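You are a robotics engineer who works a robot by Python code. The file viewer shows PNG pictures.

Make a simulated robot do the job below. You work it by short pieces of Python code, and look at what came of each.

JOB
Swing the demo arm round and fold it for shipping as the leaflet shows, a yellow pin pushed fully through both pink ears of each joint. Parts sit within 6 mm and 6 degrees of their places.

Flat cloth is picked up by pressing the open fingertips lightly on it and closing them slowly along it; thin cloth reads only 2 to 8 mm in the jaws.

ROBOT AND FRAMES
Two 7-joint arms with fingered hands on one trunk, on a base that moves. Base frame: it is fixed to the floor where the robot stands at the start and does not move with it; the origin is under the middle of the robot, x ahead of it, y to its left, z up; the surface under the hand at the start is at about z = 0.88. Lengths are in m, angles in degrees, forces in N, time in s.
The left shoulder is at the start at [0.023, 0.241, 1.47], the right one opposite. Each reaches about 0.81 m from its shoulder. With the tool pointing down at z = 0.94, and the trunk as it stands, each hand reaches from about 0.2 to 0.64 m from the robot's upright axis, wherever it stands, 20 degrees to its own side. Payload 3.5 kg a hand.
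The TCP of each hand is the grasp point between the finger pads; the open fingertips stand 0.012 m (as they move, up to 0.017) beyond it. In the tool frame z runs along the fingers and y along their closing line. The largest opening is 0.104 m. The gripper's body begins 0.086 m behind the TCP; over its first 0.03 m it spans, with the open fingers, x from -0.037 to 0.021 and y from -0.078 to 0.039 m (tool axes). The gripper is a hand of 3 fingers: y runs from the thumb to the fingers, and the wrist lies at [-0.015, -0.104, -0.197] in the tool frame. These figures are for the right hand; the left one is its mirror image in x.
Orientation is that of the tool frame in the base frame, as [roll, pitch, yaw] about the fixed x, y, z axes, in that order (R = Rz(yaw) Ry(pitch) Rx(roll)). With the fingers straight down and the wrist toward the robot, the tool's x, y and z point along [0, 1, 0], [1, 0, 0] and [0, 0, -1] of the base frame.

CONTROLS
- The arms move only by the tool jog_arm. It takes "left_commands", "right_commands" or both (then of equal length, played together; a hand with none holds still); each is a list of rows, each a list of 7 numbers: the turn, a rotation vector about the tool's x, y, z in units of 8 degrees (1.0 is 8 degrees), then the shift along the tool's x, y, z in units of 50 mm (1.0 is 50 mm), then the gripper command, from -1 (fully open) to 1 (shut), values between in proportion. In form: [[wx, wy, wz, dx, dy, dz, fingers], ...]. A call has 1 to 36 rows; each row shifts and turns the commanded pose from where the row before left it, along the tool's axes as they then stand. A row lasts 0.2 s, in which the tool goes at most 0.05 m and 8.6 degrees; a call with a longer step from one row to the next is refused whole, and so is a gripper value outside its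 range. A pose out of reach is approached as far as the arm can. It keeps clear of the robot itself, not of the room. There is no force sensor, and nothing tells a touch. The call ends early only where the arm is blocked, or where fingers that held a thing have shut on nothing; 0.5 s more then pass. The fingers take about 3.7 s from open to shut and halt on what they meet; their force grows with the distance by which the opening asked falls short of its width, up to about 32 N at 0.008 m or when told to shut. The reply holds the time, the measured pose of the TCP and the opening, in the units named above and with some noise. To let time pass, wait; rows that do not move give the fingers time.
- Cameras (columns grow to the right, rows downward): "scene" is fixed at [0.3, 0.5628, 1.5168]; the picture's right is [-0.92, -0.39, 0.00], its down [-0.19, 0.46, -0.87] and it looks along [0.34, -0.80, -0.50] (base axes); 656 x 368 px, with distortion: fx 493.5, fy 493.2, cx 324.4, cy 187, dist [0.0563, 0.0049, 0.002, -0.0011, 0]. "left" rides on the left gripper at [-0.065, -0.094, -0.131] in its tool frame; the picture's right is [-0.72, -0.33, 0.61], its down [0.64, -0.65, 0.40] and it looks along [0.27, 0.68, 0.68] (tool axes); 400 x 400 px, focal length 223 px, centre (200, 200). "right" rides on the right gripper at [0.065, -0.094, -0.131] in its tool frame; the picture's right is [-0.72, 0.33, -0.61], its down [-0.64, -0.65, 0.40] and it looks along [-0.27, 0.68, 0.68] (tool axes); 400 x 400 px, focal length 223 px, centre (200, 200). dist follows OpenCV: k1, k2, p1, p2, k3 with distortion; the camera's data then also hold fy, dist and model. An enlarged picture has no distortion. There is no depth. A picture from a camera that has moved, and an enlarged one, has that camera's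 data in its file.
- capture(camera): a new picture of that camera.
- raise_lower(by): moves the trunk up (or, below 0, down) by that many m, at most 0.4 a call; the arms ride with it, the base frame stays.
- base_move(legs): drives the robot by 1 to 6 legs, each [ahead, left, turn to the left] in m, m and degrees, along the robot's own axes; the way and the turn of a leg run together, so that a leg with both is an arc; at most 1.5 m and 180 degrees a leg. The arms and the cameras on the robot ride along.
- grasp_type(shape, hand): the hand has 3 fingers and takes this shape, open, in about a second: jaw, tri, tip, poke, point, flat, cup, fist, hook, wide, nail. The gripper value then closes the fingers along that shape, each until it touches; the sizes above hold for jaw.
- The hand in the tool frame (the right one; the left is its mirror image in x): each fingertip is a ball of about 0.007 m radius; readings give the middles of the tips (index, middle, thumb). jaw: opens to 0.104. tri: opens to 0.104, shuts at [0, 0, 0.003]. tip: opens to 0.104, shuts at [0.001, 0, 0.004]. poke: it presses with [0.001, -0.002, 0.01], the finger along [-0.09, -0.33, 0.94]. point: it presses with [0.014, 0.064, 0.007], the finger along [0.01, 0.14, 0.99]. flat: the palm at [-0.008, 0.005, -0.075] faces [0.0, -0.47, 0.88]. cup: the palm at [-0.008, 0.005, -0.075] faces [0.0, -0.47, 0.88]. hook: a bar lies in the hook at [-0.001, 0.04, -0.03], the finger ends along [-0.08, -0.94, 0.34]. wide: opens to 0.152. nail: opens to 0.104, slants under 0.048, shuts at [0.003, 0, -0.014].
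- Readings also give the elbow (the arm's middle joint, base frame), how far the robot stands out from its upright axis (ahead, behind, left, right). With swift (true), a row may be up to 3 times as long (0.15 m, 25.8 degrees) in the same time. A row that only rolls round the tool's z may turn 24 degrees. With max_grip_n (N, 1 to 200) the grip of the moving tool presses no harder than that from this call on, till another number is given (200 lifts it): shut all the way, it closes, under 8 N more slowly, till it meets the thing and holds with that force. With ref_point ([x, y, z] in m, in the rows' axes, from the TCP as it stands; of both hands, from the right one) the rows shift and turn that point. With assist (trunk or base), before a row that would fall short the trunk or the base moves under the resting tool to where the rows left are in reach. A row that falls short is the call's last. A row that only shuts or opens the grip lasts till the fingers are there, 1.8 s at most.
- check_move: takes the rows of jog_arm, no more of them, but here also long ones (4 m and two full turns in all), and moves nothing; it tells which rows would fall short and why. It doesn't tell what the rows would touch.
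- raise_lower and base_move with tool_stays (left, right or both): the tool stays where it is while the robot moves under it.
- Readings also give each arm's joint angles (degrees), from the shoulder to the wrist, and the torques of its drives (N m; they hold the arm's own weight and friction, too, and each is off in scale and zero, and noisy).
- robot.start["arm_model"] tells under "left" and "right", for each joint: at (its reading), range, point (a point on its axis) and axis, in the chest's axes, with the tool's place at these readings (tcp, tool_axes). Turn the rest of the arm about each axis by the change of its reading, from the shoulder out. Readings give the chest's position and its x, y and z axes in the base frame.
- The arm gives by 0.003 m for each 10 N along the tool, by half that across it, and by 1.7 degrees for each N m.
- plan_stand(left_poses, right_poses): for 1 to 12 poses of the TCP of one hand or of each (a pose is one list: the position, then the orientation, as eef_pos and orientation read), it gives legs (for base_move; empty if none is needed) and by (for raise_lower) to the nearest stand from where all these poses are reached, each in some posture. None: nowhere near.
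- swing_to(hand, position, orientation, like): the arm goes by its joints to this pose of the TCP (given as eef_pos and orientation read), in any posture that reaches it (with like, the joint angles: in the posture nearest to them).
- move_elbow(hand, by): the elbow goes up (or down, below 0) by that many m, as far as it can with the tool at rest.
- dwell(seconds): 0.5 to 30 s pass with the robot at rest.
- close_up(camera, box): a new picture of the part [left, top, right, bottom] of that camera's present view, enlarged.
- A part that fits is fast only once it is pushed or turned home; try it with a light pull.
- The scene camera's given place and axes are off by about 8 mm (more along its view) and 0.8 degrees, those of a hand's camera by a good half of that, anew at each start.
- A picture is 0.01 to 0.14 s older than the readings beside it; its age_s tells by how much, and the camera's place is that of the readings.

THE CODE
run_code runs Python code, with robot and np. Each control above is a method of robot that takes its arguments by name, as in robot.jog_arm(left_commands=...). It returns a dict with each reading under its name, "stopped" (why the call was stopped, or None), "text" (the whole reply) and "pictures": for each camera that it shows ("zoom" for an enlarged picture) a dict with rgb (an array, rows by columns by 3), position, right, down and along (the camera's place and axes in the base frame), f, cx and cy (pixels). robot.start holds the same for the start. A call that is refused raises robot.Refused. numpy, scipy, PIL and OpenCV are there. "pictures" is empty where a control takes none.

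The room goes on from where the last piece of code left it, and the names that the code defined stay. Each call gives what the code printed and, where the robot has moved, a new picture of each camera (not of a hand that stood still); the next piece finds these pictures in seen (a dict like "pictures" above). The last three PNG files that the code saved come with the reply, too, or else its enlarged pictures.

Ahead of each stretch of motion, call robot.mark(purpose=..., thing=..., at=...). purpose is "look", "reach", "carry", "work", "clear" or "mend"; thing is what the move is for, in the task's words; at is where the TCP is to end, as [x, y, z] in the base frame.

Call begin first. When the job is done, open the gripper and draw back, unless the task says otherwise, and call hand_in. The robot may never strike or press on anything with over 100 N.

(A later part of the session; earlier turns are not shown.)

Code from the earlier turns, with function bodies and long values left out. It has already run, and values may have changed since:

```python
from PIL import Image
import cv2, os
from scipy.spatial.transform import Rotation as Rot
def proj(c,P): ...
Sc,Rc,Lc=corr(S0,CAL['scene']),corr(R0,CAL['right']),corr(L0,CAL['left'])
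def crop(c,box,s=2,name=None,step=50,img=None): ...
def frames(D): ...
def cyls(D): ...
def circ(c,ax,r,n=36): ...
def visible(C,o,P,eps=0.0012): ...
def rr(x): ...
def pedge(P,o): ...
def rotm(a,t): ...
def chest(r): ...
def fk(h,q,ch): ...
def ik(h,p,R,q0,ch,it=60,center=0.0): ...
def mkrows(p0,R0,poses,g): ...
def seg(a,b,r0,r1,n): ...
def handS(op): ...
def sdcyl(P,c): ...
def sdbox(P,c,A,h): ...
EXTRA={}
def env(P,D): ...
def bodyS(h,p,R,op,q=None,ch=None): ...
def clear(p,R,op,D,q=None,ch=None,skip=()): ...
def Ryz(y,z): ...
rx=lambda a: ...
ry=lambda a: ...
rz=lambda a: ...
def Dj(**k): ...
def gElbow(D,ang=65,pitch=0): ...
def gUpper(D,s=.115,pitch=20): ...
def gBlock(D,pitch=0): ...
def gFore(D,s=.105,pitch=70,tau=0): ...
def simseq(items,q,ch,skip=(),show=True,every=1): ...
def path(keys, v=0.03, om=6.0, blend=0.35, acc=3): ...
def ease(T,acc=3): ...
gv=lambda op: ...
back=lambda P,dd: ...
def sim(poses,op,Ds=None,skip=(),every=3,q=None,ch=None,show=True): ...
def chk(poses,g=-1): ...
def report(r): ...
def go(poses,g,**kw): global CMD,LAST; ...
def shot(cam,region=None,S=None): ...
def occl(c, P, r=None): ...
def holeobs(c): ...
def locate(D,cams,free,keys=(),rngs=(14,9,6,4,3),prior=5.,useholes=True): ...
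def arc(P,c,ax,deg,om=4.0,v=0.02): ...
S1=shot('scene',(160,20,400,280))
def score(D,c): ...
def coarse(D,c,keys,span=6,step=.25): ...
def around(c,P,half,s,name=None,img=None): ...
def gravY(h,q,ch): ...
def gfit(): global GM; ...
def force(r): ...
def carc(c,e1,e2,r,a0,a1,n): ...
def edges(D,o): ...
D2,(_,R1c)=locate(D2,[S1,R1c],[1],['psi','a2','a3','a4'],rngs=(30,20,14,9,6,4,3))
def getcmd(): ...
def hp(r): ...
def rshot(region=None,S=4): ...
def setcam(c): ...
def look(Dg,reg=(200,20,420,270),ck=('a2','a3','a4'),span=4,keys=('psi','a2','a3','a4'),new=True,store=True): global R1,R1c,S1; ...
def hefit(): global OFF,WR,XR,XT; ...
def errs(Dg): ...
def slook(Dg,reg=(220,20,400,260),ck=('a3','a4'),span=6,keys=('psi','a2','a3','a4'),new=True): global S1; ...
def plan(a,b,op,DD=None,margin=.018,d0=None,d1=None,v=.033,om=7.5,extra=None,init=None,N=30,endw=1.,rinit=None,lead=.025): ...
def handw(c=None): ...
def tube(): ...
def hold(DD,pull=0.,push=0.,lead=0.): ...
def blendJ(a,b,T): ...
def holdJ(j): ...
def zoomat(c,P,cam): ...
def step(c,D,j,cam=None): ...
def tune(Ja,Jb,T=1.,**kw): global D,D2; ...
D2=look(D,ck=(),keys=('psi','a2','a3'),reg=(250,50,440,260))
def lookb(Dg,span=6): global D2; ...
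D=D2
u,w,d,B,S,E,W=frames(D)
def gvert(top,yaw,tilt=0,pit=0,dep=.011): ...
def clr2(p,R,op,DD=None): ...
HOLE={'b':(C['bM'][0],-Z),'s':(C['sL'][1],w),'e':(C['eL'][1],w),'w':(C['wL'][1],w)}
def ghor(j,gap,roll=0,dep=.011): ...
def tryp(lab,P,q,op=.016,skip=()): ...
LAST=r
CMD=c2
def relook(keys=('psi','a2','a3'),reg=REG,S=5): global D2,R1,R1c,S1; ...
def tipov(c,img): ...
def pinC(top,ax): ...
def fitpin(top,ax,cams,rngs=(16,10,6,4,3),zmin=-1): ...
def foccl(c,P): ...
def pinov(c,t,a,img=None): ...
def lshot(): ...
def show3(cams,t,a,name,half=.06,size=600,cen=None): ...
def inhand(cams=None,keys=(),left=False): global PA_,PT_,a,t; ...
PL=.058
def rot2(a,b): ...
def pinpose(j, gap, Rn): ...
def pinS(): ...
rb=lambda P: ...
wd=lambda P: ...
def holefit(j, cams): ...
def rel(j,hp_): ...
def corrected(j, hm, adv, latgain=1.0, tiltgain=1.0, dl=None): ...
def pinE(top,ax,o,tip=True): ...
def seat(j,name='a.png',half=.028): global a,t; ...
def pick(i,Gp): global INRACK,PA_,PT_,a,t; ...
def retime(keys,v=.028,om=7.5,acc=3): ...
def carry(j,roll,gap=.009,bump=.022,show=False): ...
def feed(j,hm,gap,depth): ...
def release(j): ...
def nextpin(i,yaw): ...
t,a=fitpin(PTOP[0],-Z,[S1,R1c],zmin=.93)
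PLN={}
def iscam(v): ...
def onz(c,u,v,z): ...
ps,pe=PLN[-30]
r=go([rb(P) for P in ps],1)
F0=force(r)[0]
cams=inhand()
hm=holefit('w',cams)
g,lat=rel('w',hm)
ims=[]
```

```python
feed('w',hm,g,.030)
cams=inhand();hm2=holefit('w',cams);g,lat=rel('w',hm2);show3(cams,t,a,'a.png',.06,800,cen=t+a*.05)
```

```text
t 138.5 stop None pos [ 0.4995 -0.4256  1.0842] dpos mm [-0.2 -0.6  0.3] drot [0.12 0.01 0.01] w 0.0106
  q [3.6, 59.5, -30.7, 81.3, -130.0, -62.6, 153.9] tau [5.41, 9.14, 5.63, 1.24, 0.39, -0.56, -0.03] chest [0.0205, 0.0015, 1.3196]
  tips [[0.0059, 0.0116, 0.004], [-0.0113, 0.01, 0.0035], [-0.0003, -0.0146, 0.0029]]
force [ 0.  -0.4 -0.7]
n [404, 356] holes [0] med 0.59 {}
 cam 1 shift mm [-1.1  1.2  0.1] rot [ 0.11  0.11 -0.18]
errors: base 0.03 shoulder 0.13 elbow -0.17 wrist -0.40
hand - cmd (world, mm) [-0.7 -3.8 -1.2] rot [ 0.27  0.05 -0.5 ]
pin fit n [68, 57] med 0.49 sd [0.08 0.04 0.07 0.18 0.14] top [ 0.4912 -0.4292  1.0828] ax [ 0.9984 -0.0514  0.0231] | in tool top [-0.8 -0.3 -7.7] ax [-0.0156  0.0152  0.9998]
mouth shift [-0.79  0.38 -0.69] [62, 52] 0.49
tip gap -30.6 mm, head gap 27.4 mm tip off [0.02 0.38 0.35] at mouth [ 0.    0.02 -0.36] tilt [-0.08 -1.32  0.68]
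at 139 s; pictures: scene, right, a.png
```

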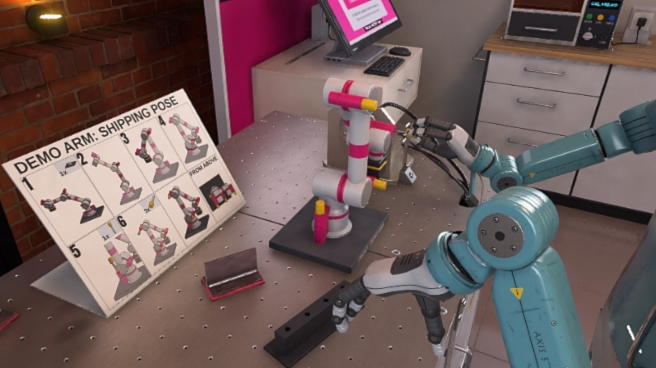

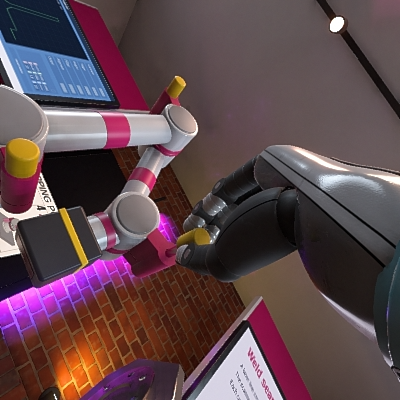

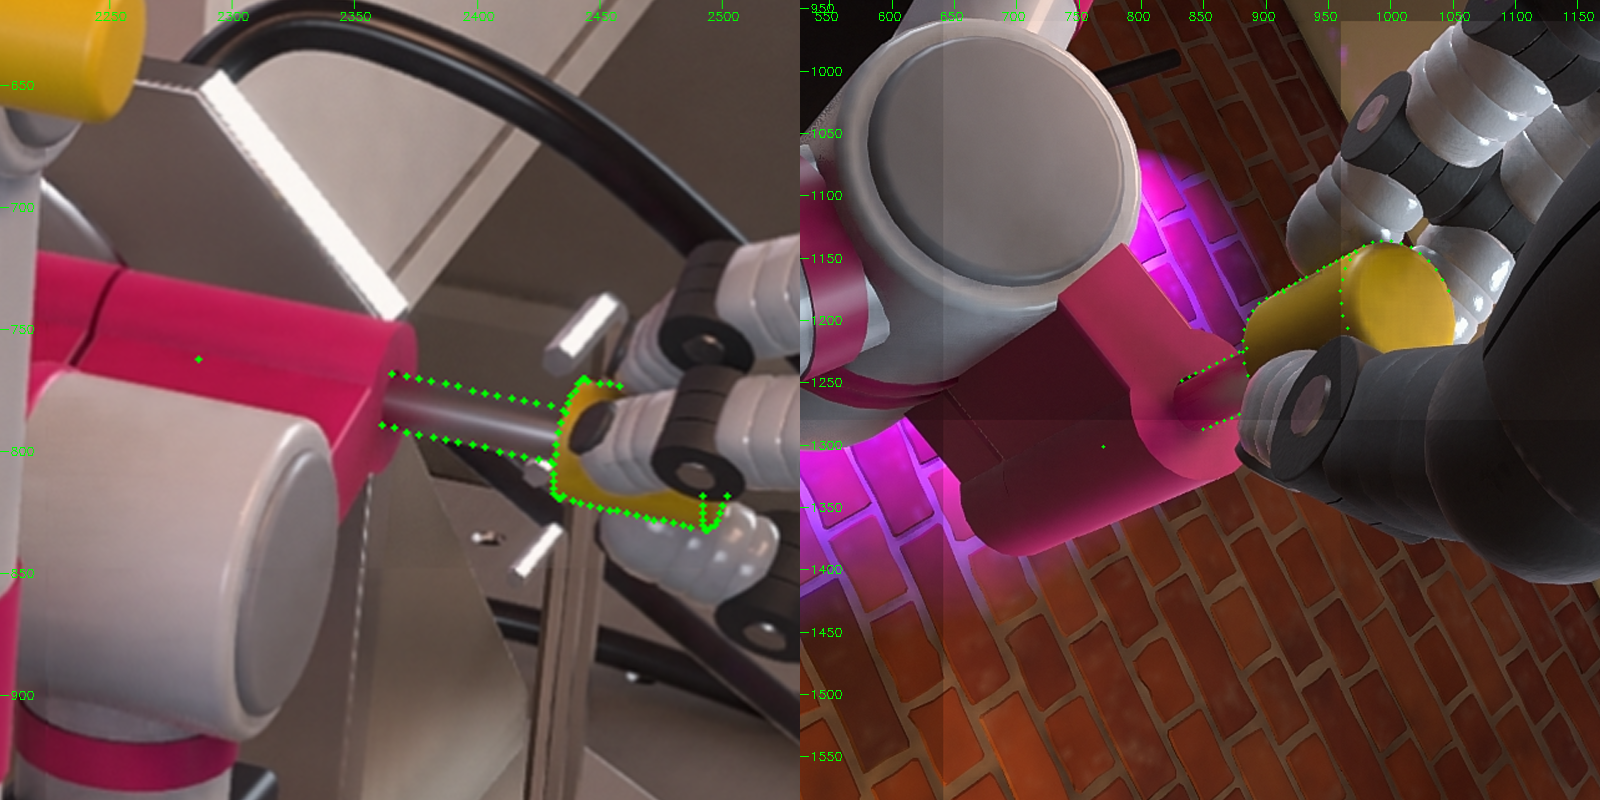

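```python
HOLE['w']=((hm+hm2)/2,w)
pp=path([CMD,(CMD[0]+w*(g+PL+.004),CMD[1])],v=.008,acc=2)
r=go([(P[0]+np.array([0,.0003,.0011])*min(1,(i+1)/2),P[1]) for i,P in enumerate(pp)],1,max_grip_n=14);print('force',force(r)[0]-F0)
seat('w')
```

```text
t 140.2 stop None pos [ 0.53   -0.427   1.0863] dpos mm [-1.  -0.3  1.3] drot [ 0.12  0.1  -0.24] w 0.0105
  q [11.4, 56.4, -33.5, 75.3, -132.8, -60.4, 157.5] tau [8.19, 9.17, 6.25, 1.6, 0.38, -0.69, -0.01] chest [0.0201, 0.0013, 1.3196]
  tips [[0.0066, 0.0105, 0.0034], [-0.0113, 0.01, 0.0035], [-0.0003, -0.0136, 0.0025]]
force [2.2 0.3 0.9]
n [365, 281] holes [0] med 0.96 {}
 cam 1 shift mm [-2.7  4.  -0.4] rot [ 0.02  0.14 -1.1 ]
errors: base 0.03 shoulder 0.13 elbow -0.17 wrist -0.40
hand - cmd (world, mm) [-3.4 -2.8 -0.8] rot [ 0.33  0.13 -1.38]
head gap by hand -1.2 mm; by outline (scene, hand camera) [np.float64(-2.8), np.float64(-0.4)]
at 140 s; pictures: scene, right, a.png
```

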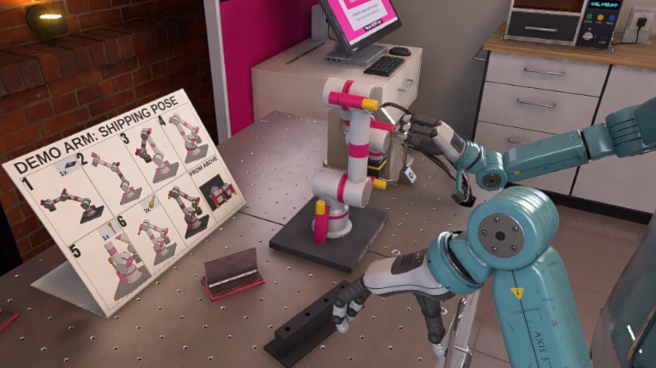

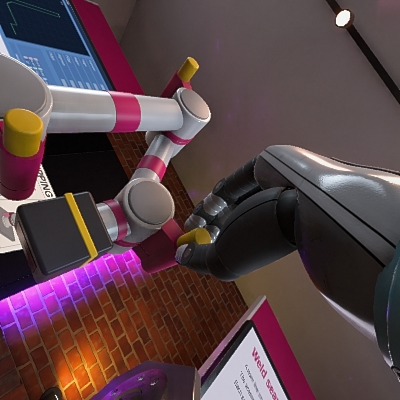

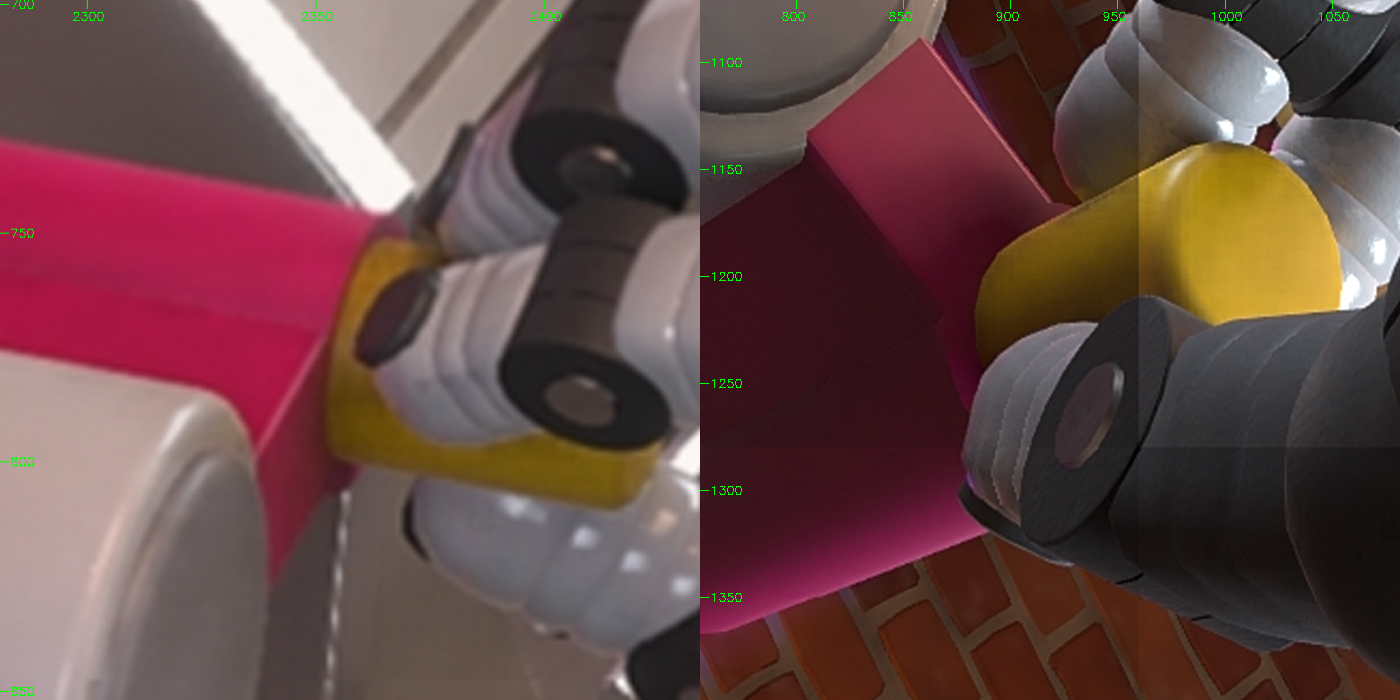

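```python
relook(keys=('psi','a4'))
print(D['psi'],D2['psi'])
Dold=dict(D);D=dict(D2)
u_,w2,d_,B_,S_,E_,W_=frames(D);C=cyls(D);print(w,w2,C['wL'],cyls(Dold)['wL'],HOLE['w'])
Hold=dict(HOLE)
Rz=Rot.from_euler('z',np.arctan2(w2[1],w2[0])-np.arctan2(w[1],w[0])).as_matrix()
HOLE['w']=(B_+Rz@(Hold['w'][0]-B_),w2)
print(seat('w'))
hm3=holefit('w',[S1,R1c]);t,a=fitpin(t,a,[S1,R1c]);rel('w',hm3)
ims=[]
for c in (S1,R1c):
    im=pinov(c,hm3-w2*.0242,w2)
    for uv in proj(c,circ(hm3,w2,.0115,36)[0]): im[int(round(uv[1])),int(round(uv[0]))]=(0,255,255)
    cen=hm3;h=.03*c['f']/((cen-c['position'])@c['along']);ims.append(cv2.resize(around(c,cen,h,400/h,None,im),(800,800)))
Image.fromarray(np.hstack(ims)).save('a.png')
```

```text
n [376, 265] holes [0] med 0.53 {'psi': (267.2287, 0.05), 'a4': (-92.0005, 0.16)}
 cam 1 shift mm [-0.9  0.7 -0.4] rot [ 0.03  0.15 -0.31]
errors: base 0.88 shoulder 0.13 elbow -0.17 wrist -1.95
hand - cmd (world, mm) [-1.3 -4.2 -0.8] rot [ 0.34  0.14 -0.58]
266.37436548747223 267.22874683643886
[ 0.998  -0.0632  0.    ] [ 0.9988 -0.0483  0.    ] (array([ 0.5898, -0.4359,  1.0838]), array([ 0.5458, -0.4338,  1.0838]), np.float64(0.011514319332525818)) (array([ 0.5875, -0.435 ,  1.0851]), array([ 0.5436, -0.4323,  1.0851]), np.float64(0.011514319332525818)) (array([ 0.5428, -0.4319,  1.0845]), array([ 0.998 , -0.0632,  0.    ]))
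n [372, 265] holes [0] med 0.5 {}
 cam 1 shift mm [-0.7  0.6 -0.5] rot [ 0.03  0.12 -0.27]
errors: base 0.88 shoulder 0.13 elbow -0.17 wrist -1.95
hand - cmd (world, mm) [-1.2 -4.2 -0.8] rot [ 0.34  0.11 -0.55]
head gap by hand -1.2 mm; by outline (scene, hand camera) [np.float64(-0.8), np.float64(-0.5)]
[np.float64(-0.8), np.float64(-0.5)]
mouth shift [-0.12  0.12 -0.31] [31, 7] 0.12
pin fit n [44, 39] med 0.52 sd [0.1  0.04 0.1  0.46 0.32] top [ 0.5221 -0.4315  1.0845] ax [ 0.9977 -0.0537  0.0403] | in tool top [-1.  -0.2 -7.7] ax [-0.0258  0.0304  0.9992]
tip gap -59.3 mm, head gap -1.3 mm tip off [-0.   -0.03  3.62] at mouth [0.01 0.29 1.22] tilt [-0.11 -2.31 -0.31]
at 140 s; pictures: a.png
```

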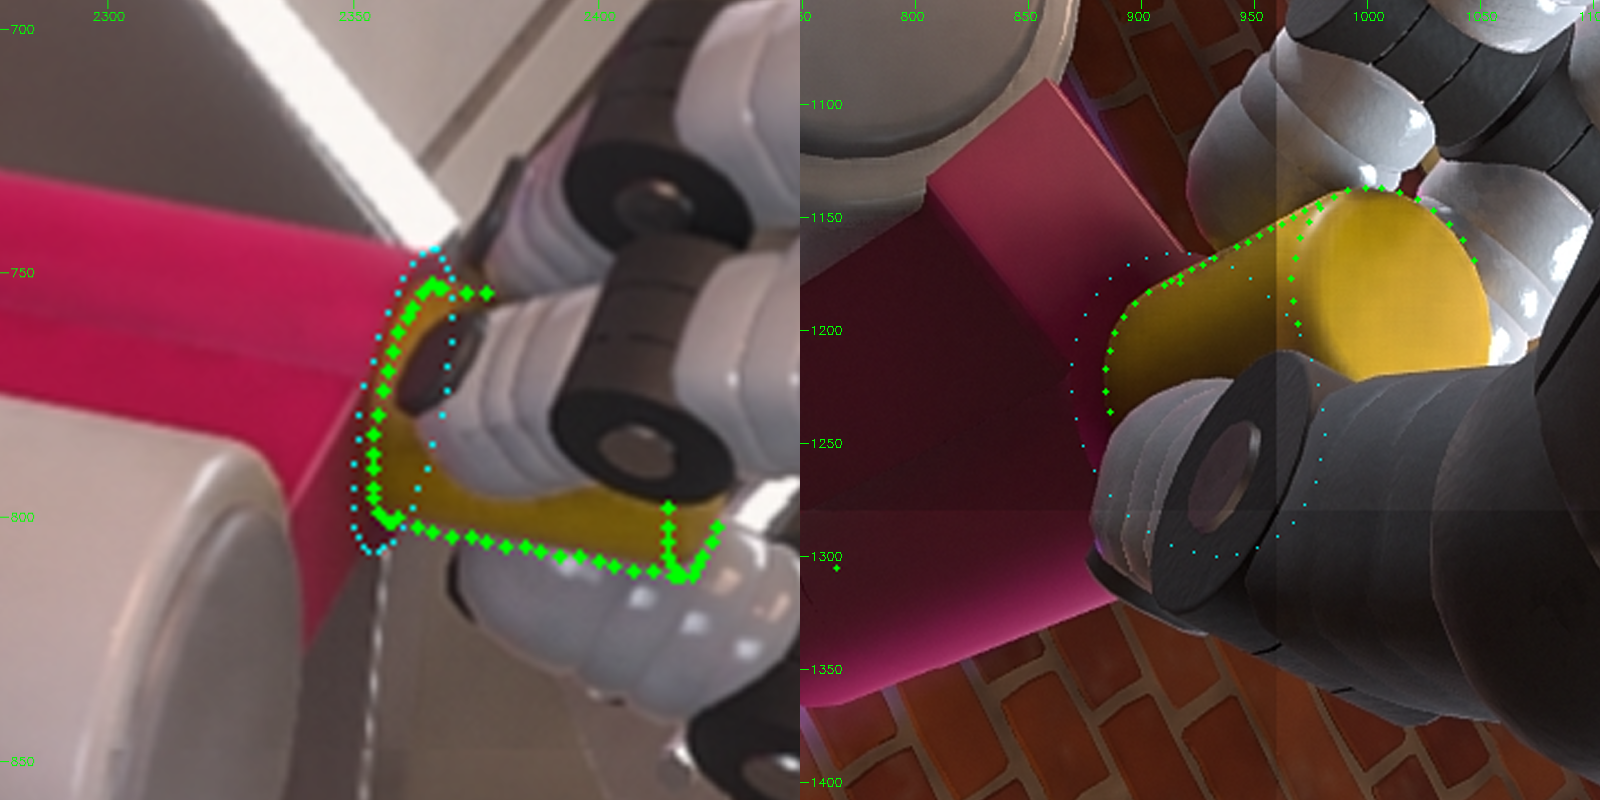

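```python
D['a4']=Dold['a4'];w=w2
pw,Rw=handw();print(clear(pw,Rw,.036,D))
END=CMD[0]-w*.12+np.array([0,.02,.045])
robot.mark(purpose='clear',thing='yellow pin in the wrist ears',at=END.tolist())
Pn=(CMD[0]-w*.0007,CMD[1]);r=go([Pn,Pn],[gv(.036),gv(.036)]);EXTRA['pw']=(HOLE['w'][0],HOLE['w'][0]-w*.024,.009)
relook(keys=('psi',));seat('w')
```

```text
(0.0117, 'wL', 'th')
t 141.7 stop None pos [ 0.5301 -0.427   1.0863] dpos mm [-0.2 -0.3  1.3] drot [ 0.22  0.01 -0.19] w 0.0361
  q [11.4, 56.4, -33.5, 75.2, -132.8, -60.5, 157.5] tau [6.95, 8.8, 5.46, 1.31, 0.28, -0.7, 0.03] chest [0.0204, 0.0014, 1.3196]
  tips [[0.0057, 0.0251, 0.0045], [-0.0111, 0.0254, 0.0034], [-0.0007, -0.0261, 0.0038]]
n [354, 279] holes [0] med 0.57 {'psi': (267.2309, 0.05)}
 cam 1 shift mm [-0.8  1.  -0.4] rot [ 0.06  0.13 -0.27]
errors: base 0.88 shoulder 0.13 elbow -0.17 wrist -0.40
hand - cmd (world, mm) [-0.4 -4.2 -0.8] rot [ 0.34  0.08 -0.6 ]
n [348, 273] holes [0] med 0.51 {}
 cam 1 shift mm [-0.8  1.1 -0.4] rot [ 0.06  0.14 -0.29]
errors: base 0.88 shoulder 0.13 elbow -0.17 wrist -0.40
hand - cmd (world, mm) [-0.5 -4.1 -0.8] rot [ 0.34  0.09 -0.62]
head gap by hand -1.3 mm; by outline (scene, hand camera) [np.float64(-0.0), np.float64(-1.4)]
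at 142 s; pictures: scene, right, a.png
```

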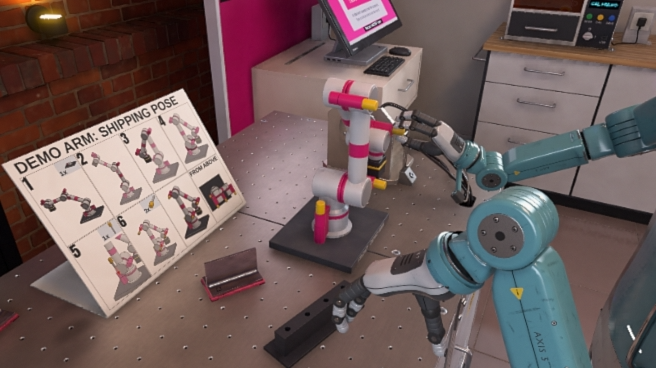

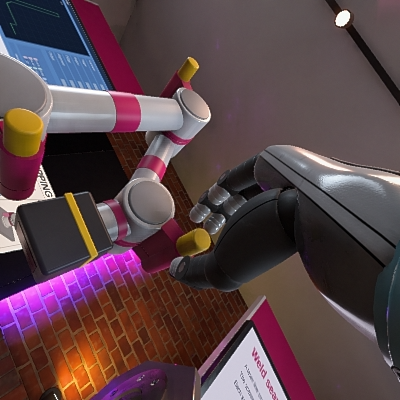

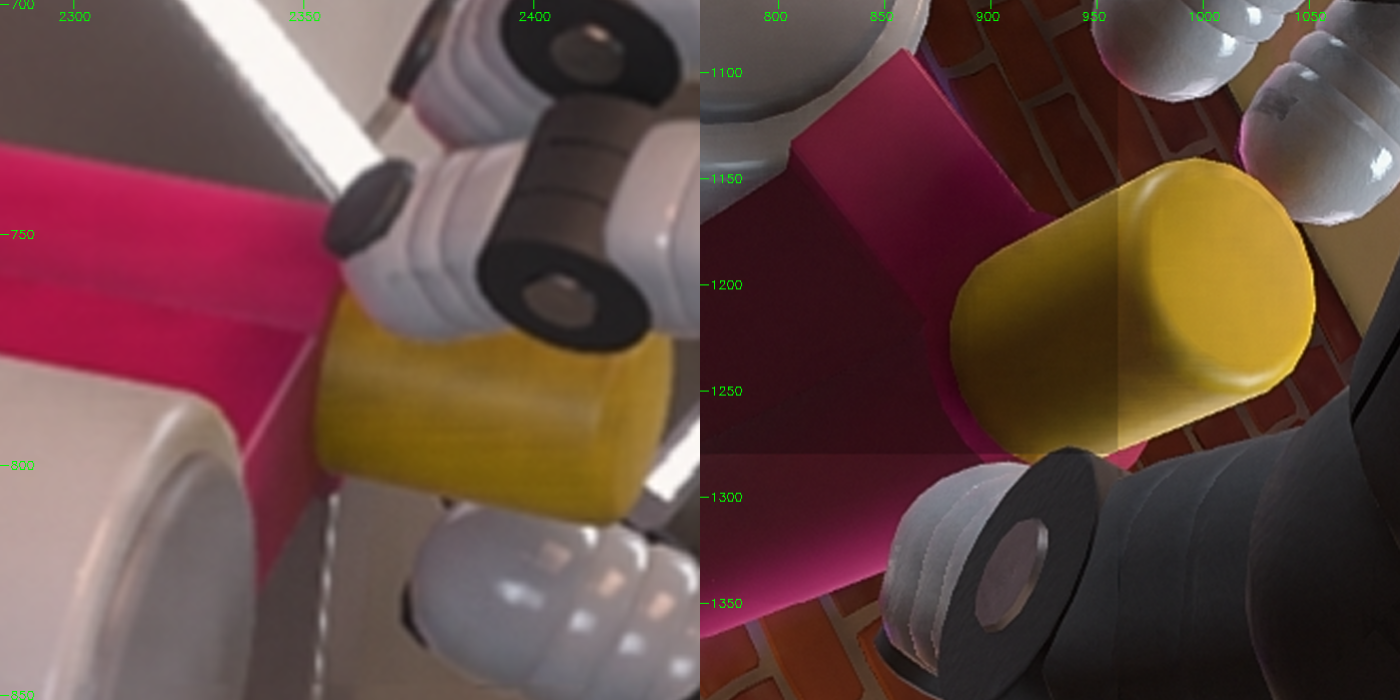

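```python
for j in 'se': HOLE[j]=(B_+Rz@(Hold[j][0]-B_),w)
def allpins(name='a.png'):
    ims=[]
    for j in 'bsew':
        p,ax=HOLE[j];c=S1;sc_=[]
        for g in np.arange(-.003,.012,.0001):
            t_=p-ax*(.0242+g);A_,Bb,r_=pinC(t_,ax)['ph'];P,T=[np.vstack(z) for z in zip(circ(A_,ax,r_,48),circ(Bb,ax,r_,48))]
            ok=visible(pinC(t_,ax),c['position'],P)&~foccl(c,P);P,T=P[ok],T[ok]
            uv=proj(c,P);tg_=proj(c,P+T*1e-4)-uv;tg_/=np.linalg.norm(tg_,axis=1)[:,None];n_=np.stack([-tg_[:,1],tg_[:,0]],1)
            q_=(uv[:,None]+np.array([-1.,1.])[None,:,None]*n_[:,None]).astype(np.float32);pr=cv2.remap(c['sm'],q_[...,0],q_[...,1],cv2.INTER_LINEAR);yel=pr[...,1]-pr[...,2]
            sc_.append((np.abs(yel[:,0]-yel[:,1]).sum(),g))
        print(j,'head gap mm',round(max(sc_)[1]*1000,1))
        h=.032*c['f']/((p-c['position'])@c['along']);ims.append(cv2.resize(around(c,p,h,240/h),(480,480)))
    Image.fromarray(np.hstack(ims)).save(name)
allpins()
c0=wd(CMD);c1=(c0[0]-w*.036,c0[1]);e_=wd((END,CMD[1]))
ctrl=c1[0]-w*.035
pp=[((1-s)**2*c1[0]+2*s*(1-s)*ctrl+s*s*e_[0],c0[1]) for s in np.linspace(0,1,11)[1:]]
psE=retime([c0,c1]+pp,v=.025,om=8);ops=np.linspace(.04,.104,len(psE));q=sim(psE,ops,every=1);chk([rb(P) for P in psE])
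```

```text
b head gap mm -0.6
s head gap mm -0.3
e head gap mm -0.3
w head gap mm -0.0
0 [ 0.527 -0.43   1.085] [  11.   57.  -33.   75. -133.  -61.  158.] err 0.0 reach 0.495 (0.009, 'pw', 'th')
1 [ 0.515 -0.429  1.085] [   8.   58.  -32.   78. -131.  -62.  156.] err 0.0 reach 0.487 (0.0133, 'pw', 'th')
2 [ 0.496 -0.428  1.085] [   3.   61.  -31.   82. -129.  -63.  154.] err 0.0 reach 0.476 (0.0258, 'pw', 'th')
3 [ 0.475 -0.426  1.089] [  -3.   63.  -29.   87. -126.  -65.  151.] err 0.0 reach 0.462 (0.0423, 'pw', 'th')
4 [ 0.456 -0.421  1.097] [  -9.   67.  -27.   92. -123.  -67.  147.] err 0.0 reach 0.444 (0.0578, 'pw', 'th')
5 [ 0.439 -0.415  1.108] [ -15.   71.  -24.   98. -120.  -69.  144.] err 0.0 reach 0.425 (0.0731, 'pw', 'th')
6 [ 0.425 -0.41   1.12 ] [ -21.   75.  -22.  103. -116.  -71.  140.] err 0.0 reach 0.408 (0.0869, 'pw', 'th')
7 [ 0.416 -0.406  1.127] [ -25.   78.  -21.  106. -114.  -74.  138.] err 0.0 reach 0.396 (0.0956, 'pw', 'th')
8 [ 0.412 -0.404  1.13 ] [ -26.   79.  -20.  107. -113.  -75.  137.] err 0.0 reach 0.392 (0.0976, 'posn', 'th')
rows 9 worst (0.009, 'pw', 'th') ikerr 0.0
every row is in reach
at 142 s; pictures: scene, a.png
```

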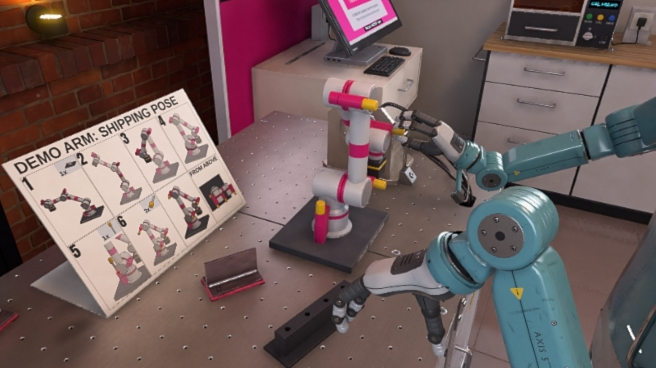

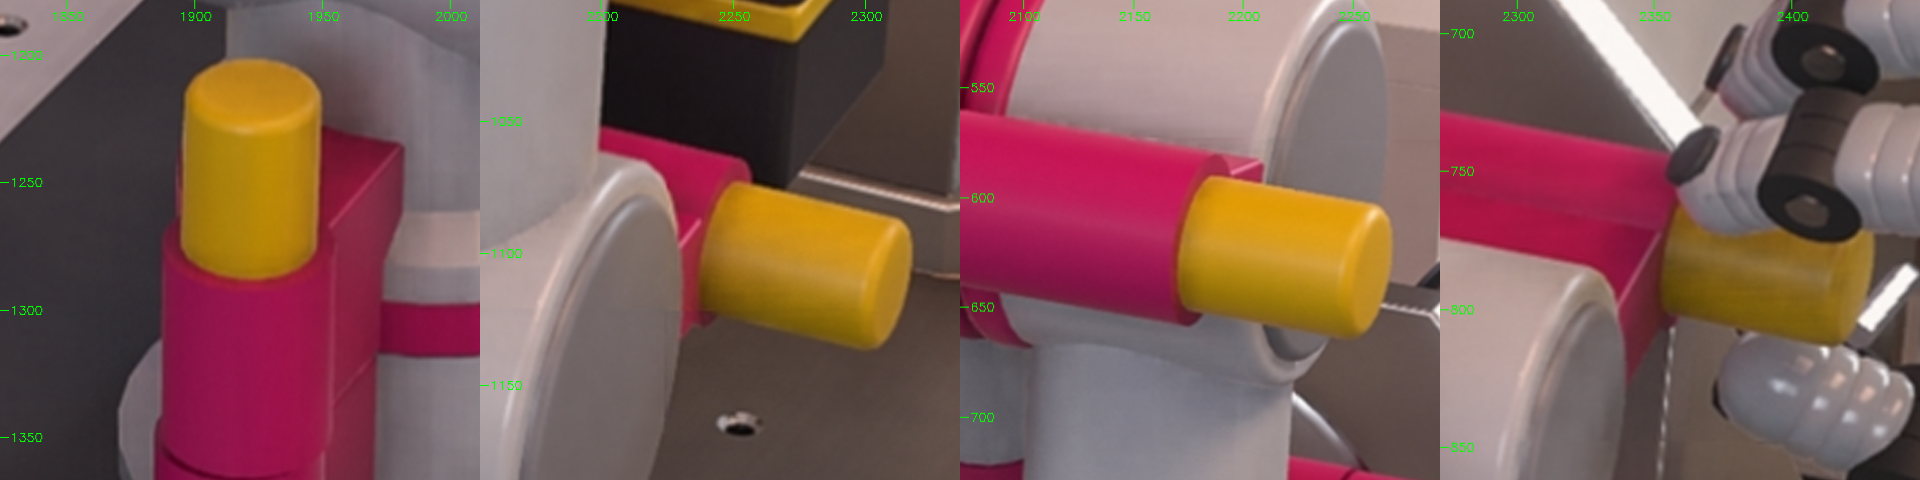

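```python
r=go([rb(P) for P in psE],[max(-1,gv(o)) for o in ops[:-1]]+[-1])
relook(keys=('psi','a2','a3'));allpins('a.png')
SF=shot('scene',(0,0,656,368))
Image.fromarray(np.hstack([crop(SF,(0,500,1500,1950),.7,None,0),crop(SF,(1550,350,2600,1800),.7,None,0)])).save('b.png')
crop(R1c,(0,300,1400,1700),.7,'c.png',0);print({k:np.round(v,3) for k,v in LAST.items() if 'opening' in k or 'width' in k or 'eef_pos' in k})
```

```text
t 144.0 stop None pos [ 0.4108 -0.4027  1.1323] dpos mm [-0.4 -1.8  2.3] drot [ 0.22  0.01 -0.19] w 0.0977
  q [-28.1, 78.0, -18.1, 107.7, -113.0, -73.7, 136.2] tau [3.98, 7.59, 4.59, 0.57, -0.09, -0.66, 0.05] chest [0.0204, 0.0014, 1.3195]
  tips [[0.006, 0.0577, 0.0037], [-0.0102, 0.0588, 0.004], [0.0013, -0.0587, 0.0021]]
n [376, 274] holes [0] med 0.51 {'psi': (267.189, 0.04), 'a2': (90.0925, 0.02), 'a3': (-50.3436, 0.03)}
 cam 1 shift mm [ 1.5 -0.  -1. ] rot [ 0.06 -0.04  0.16]
errors: base 0.84 shoulder 0.09 elbow -0.44 wrist -0.10
hand - cmd (world, mm) [ 1.7 -5.1 -0.4] rot [ 0.3  -0.06 -0.19]
b head gap mm -0.6
s head gap mm -0.3
e head gap mm -0.3
w head gap mm -0.0
{'left_eef_pos': array([0.392, 0.12 , 1.06 ]), 'left_gripper_width': np.float64(0.104), 'right_eef_pos': array([ 0.411, -0.403,  1.132]), 'right_gripper_width': np.float64(0.098)}
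at 144 s; pictures: scene, right, a.png, b.png, c.png
```

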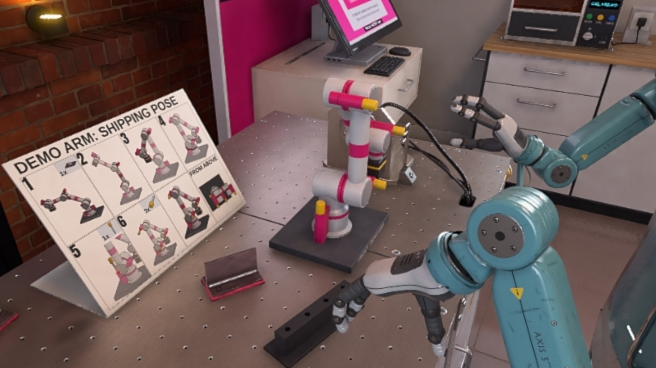

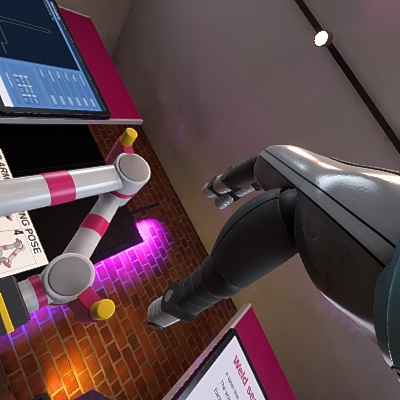

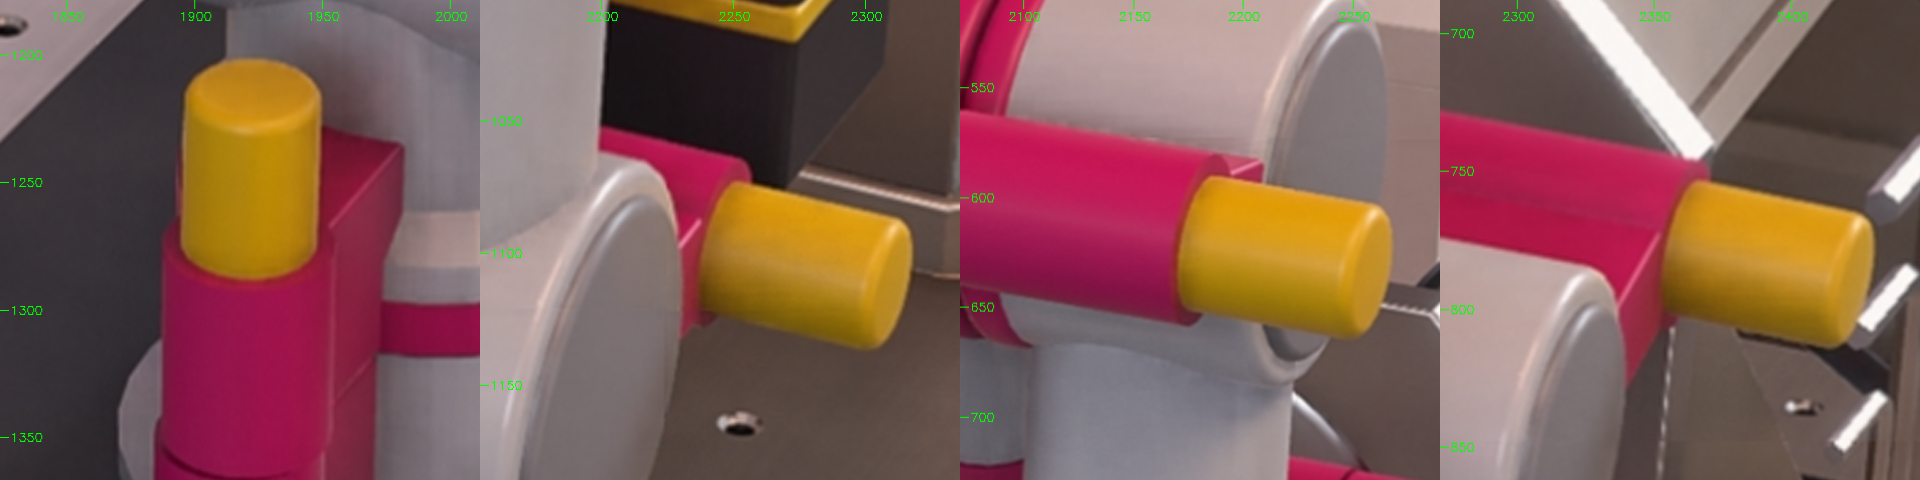

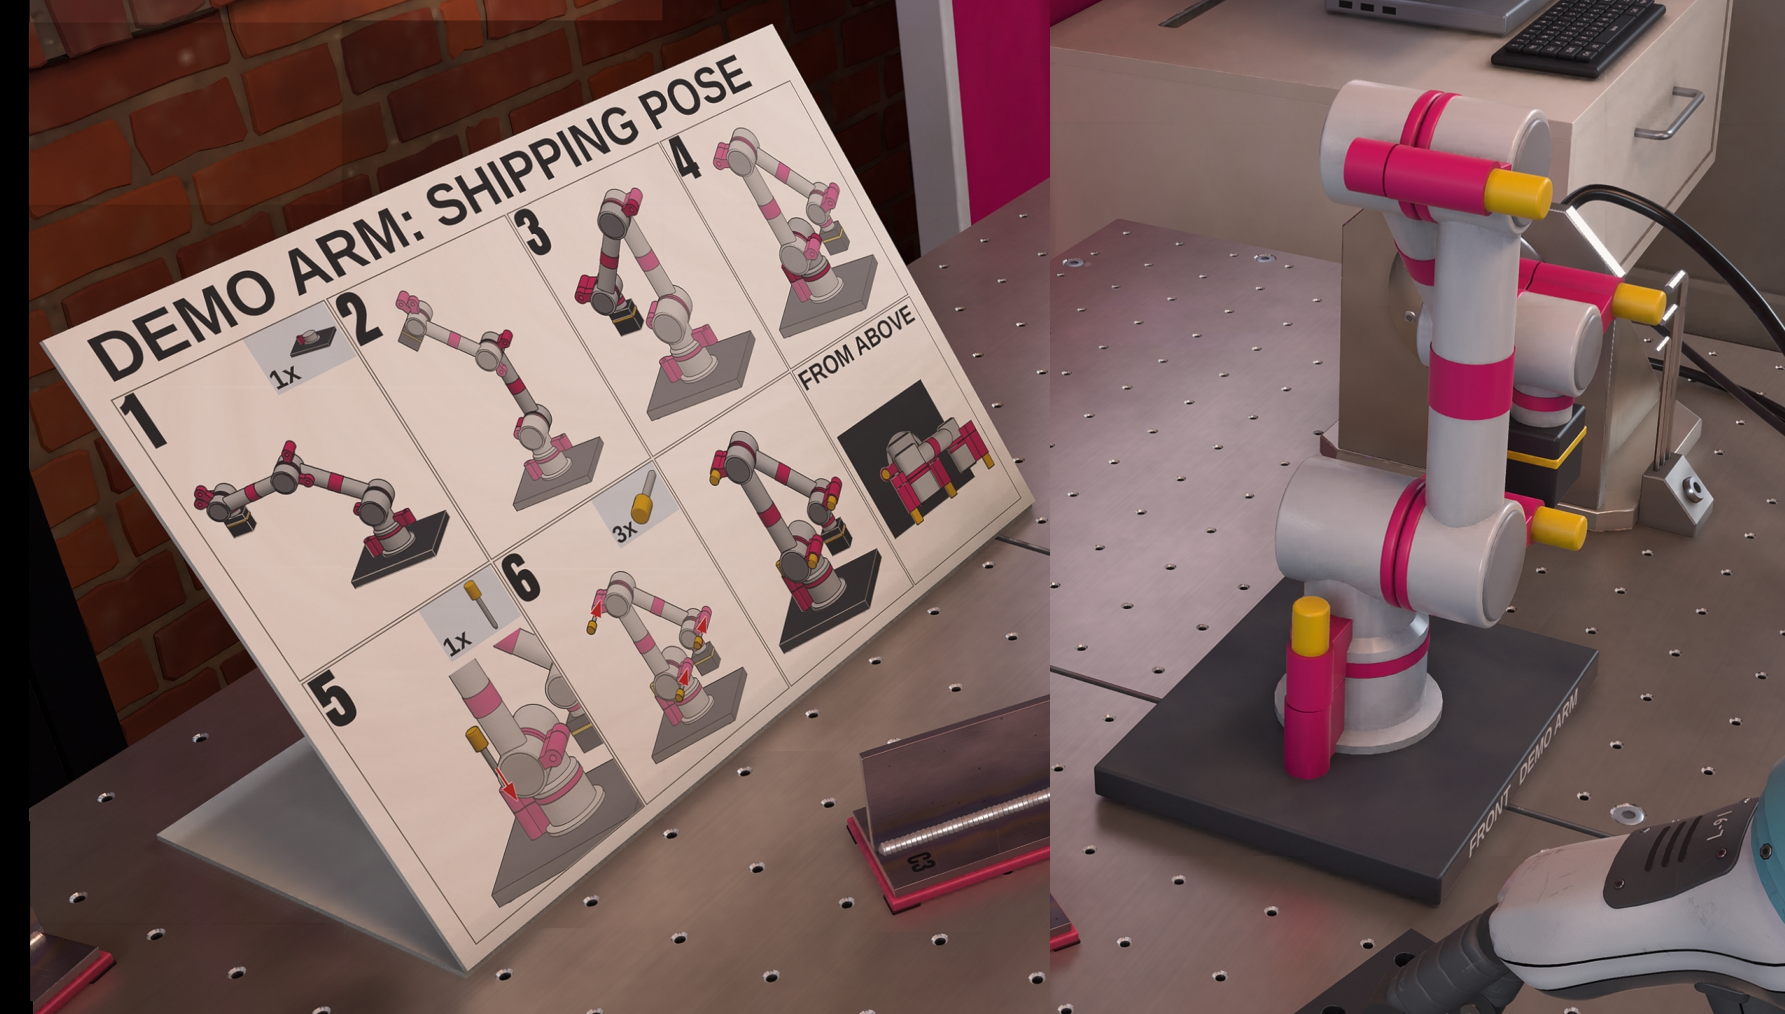

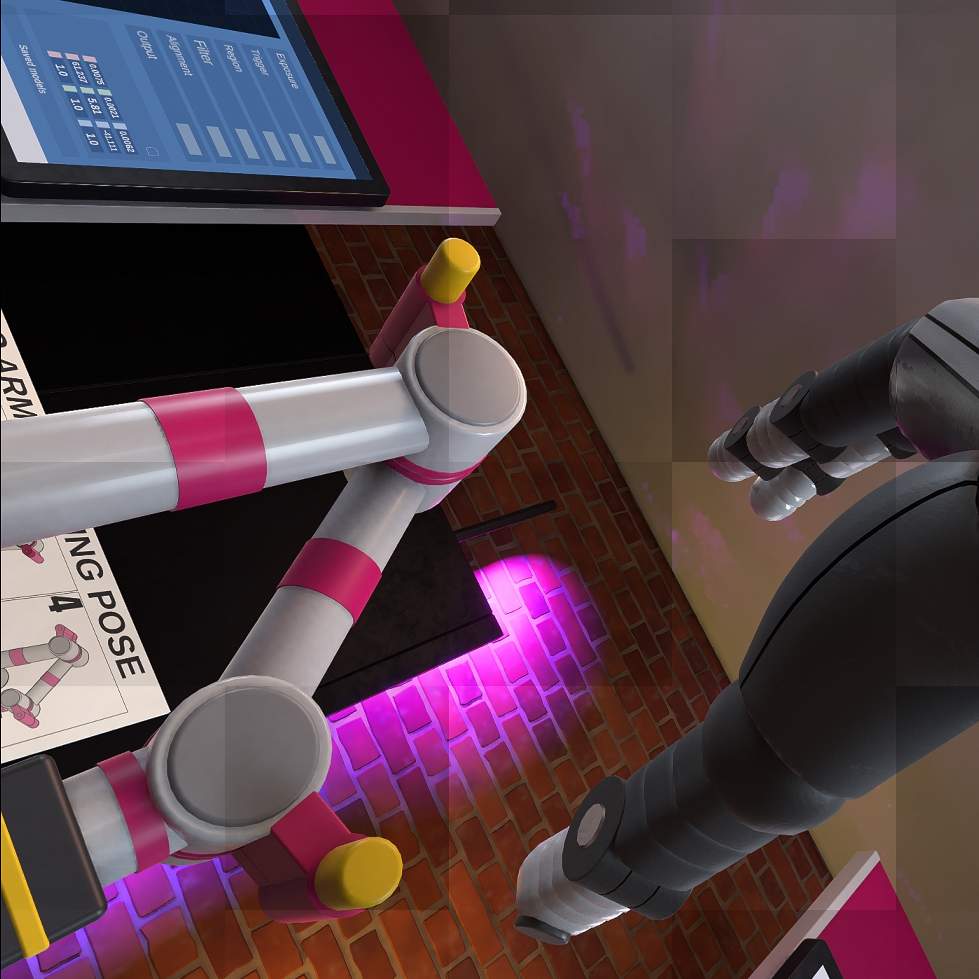

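Request:
hand_in()

```text
Handed in.
```

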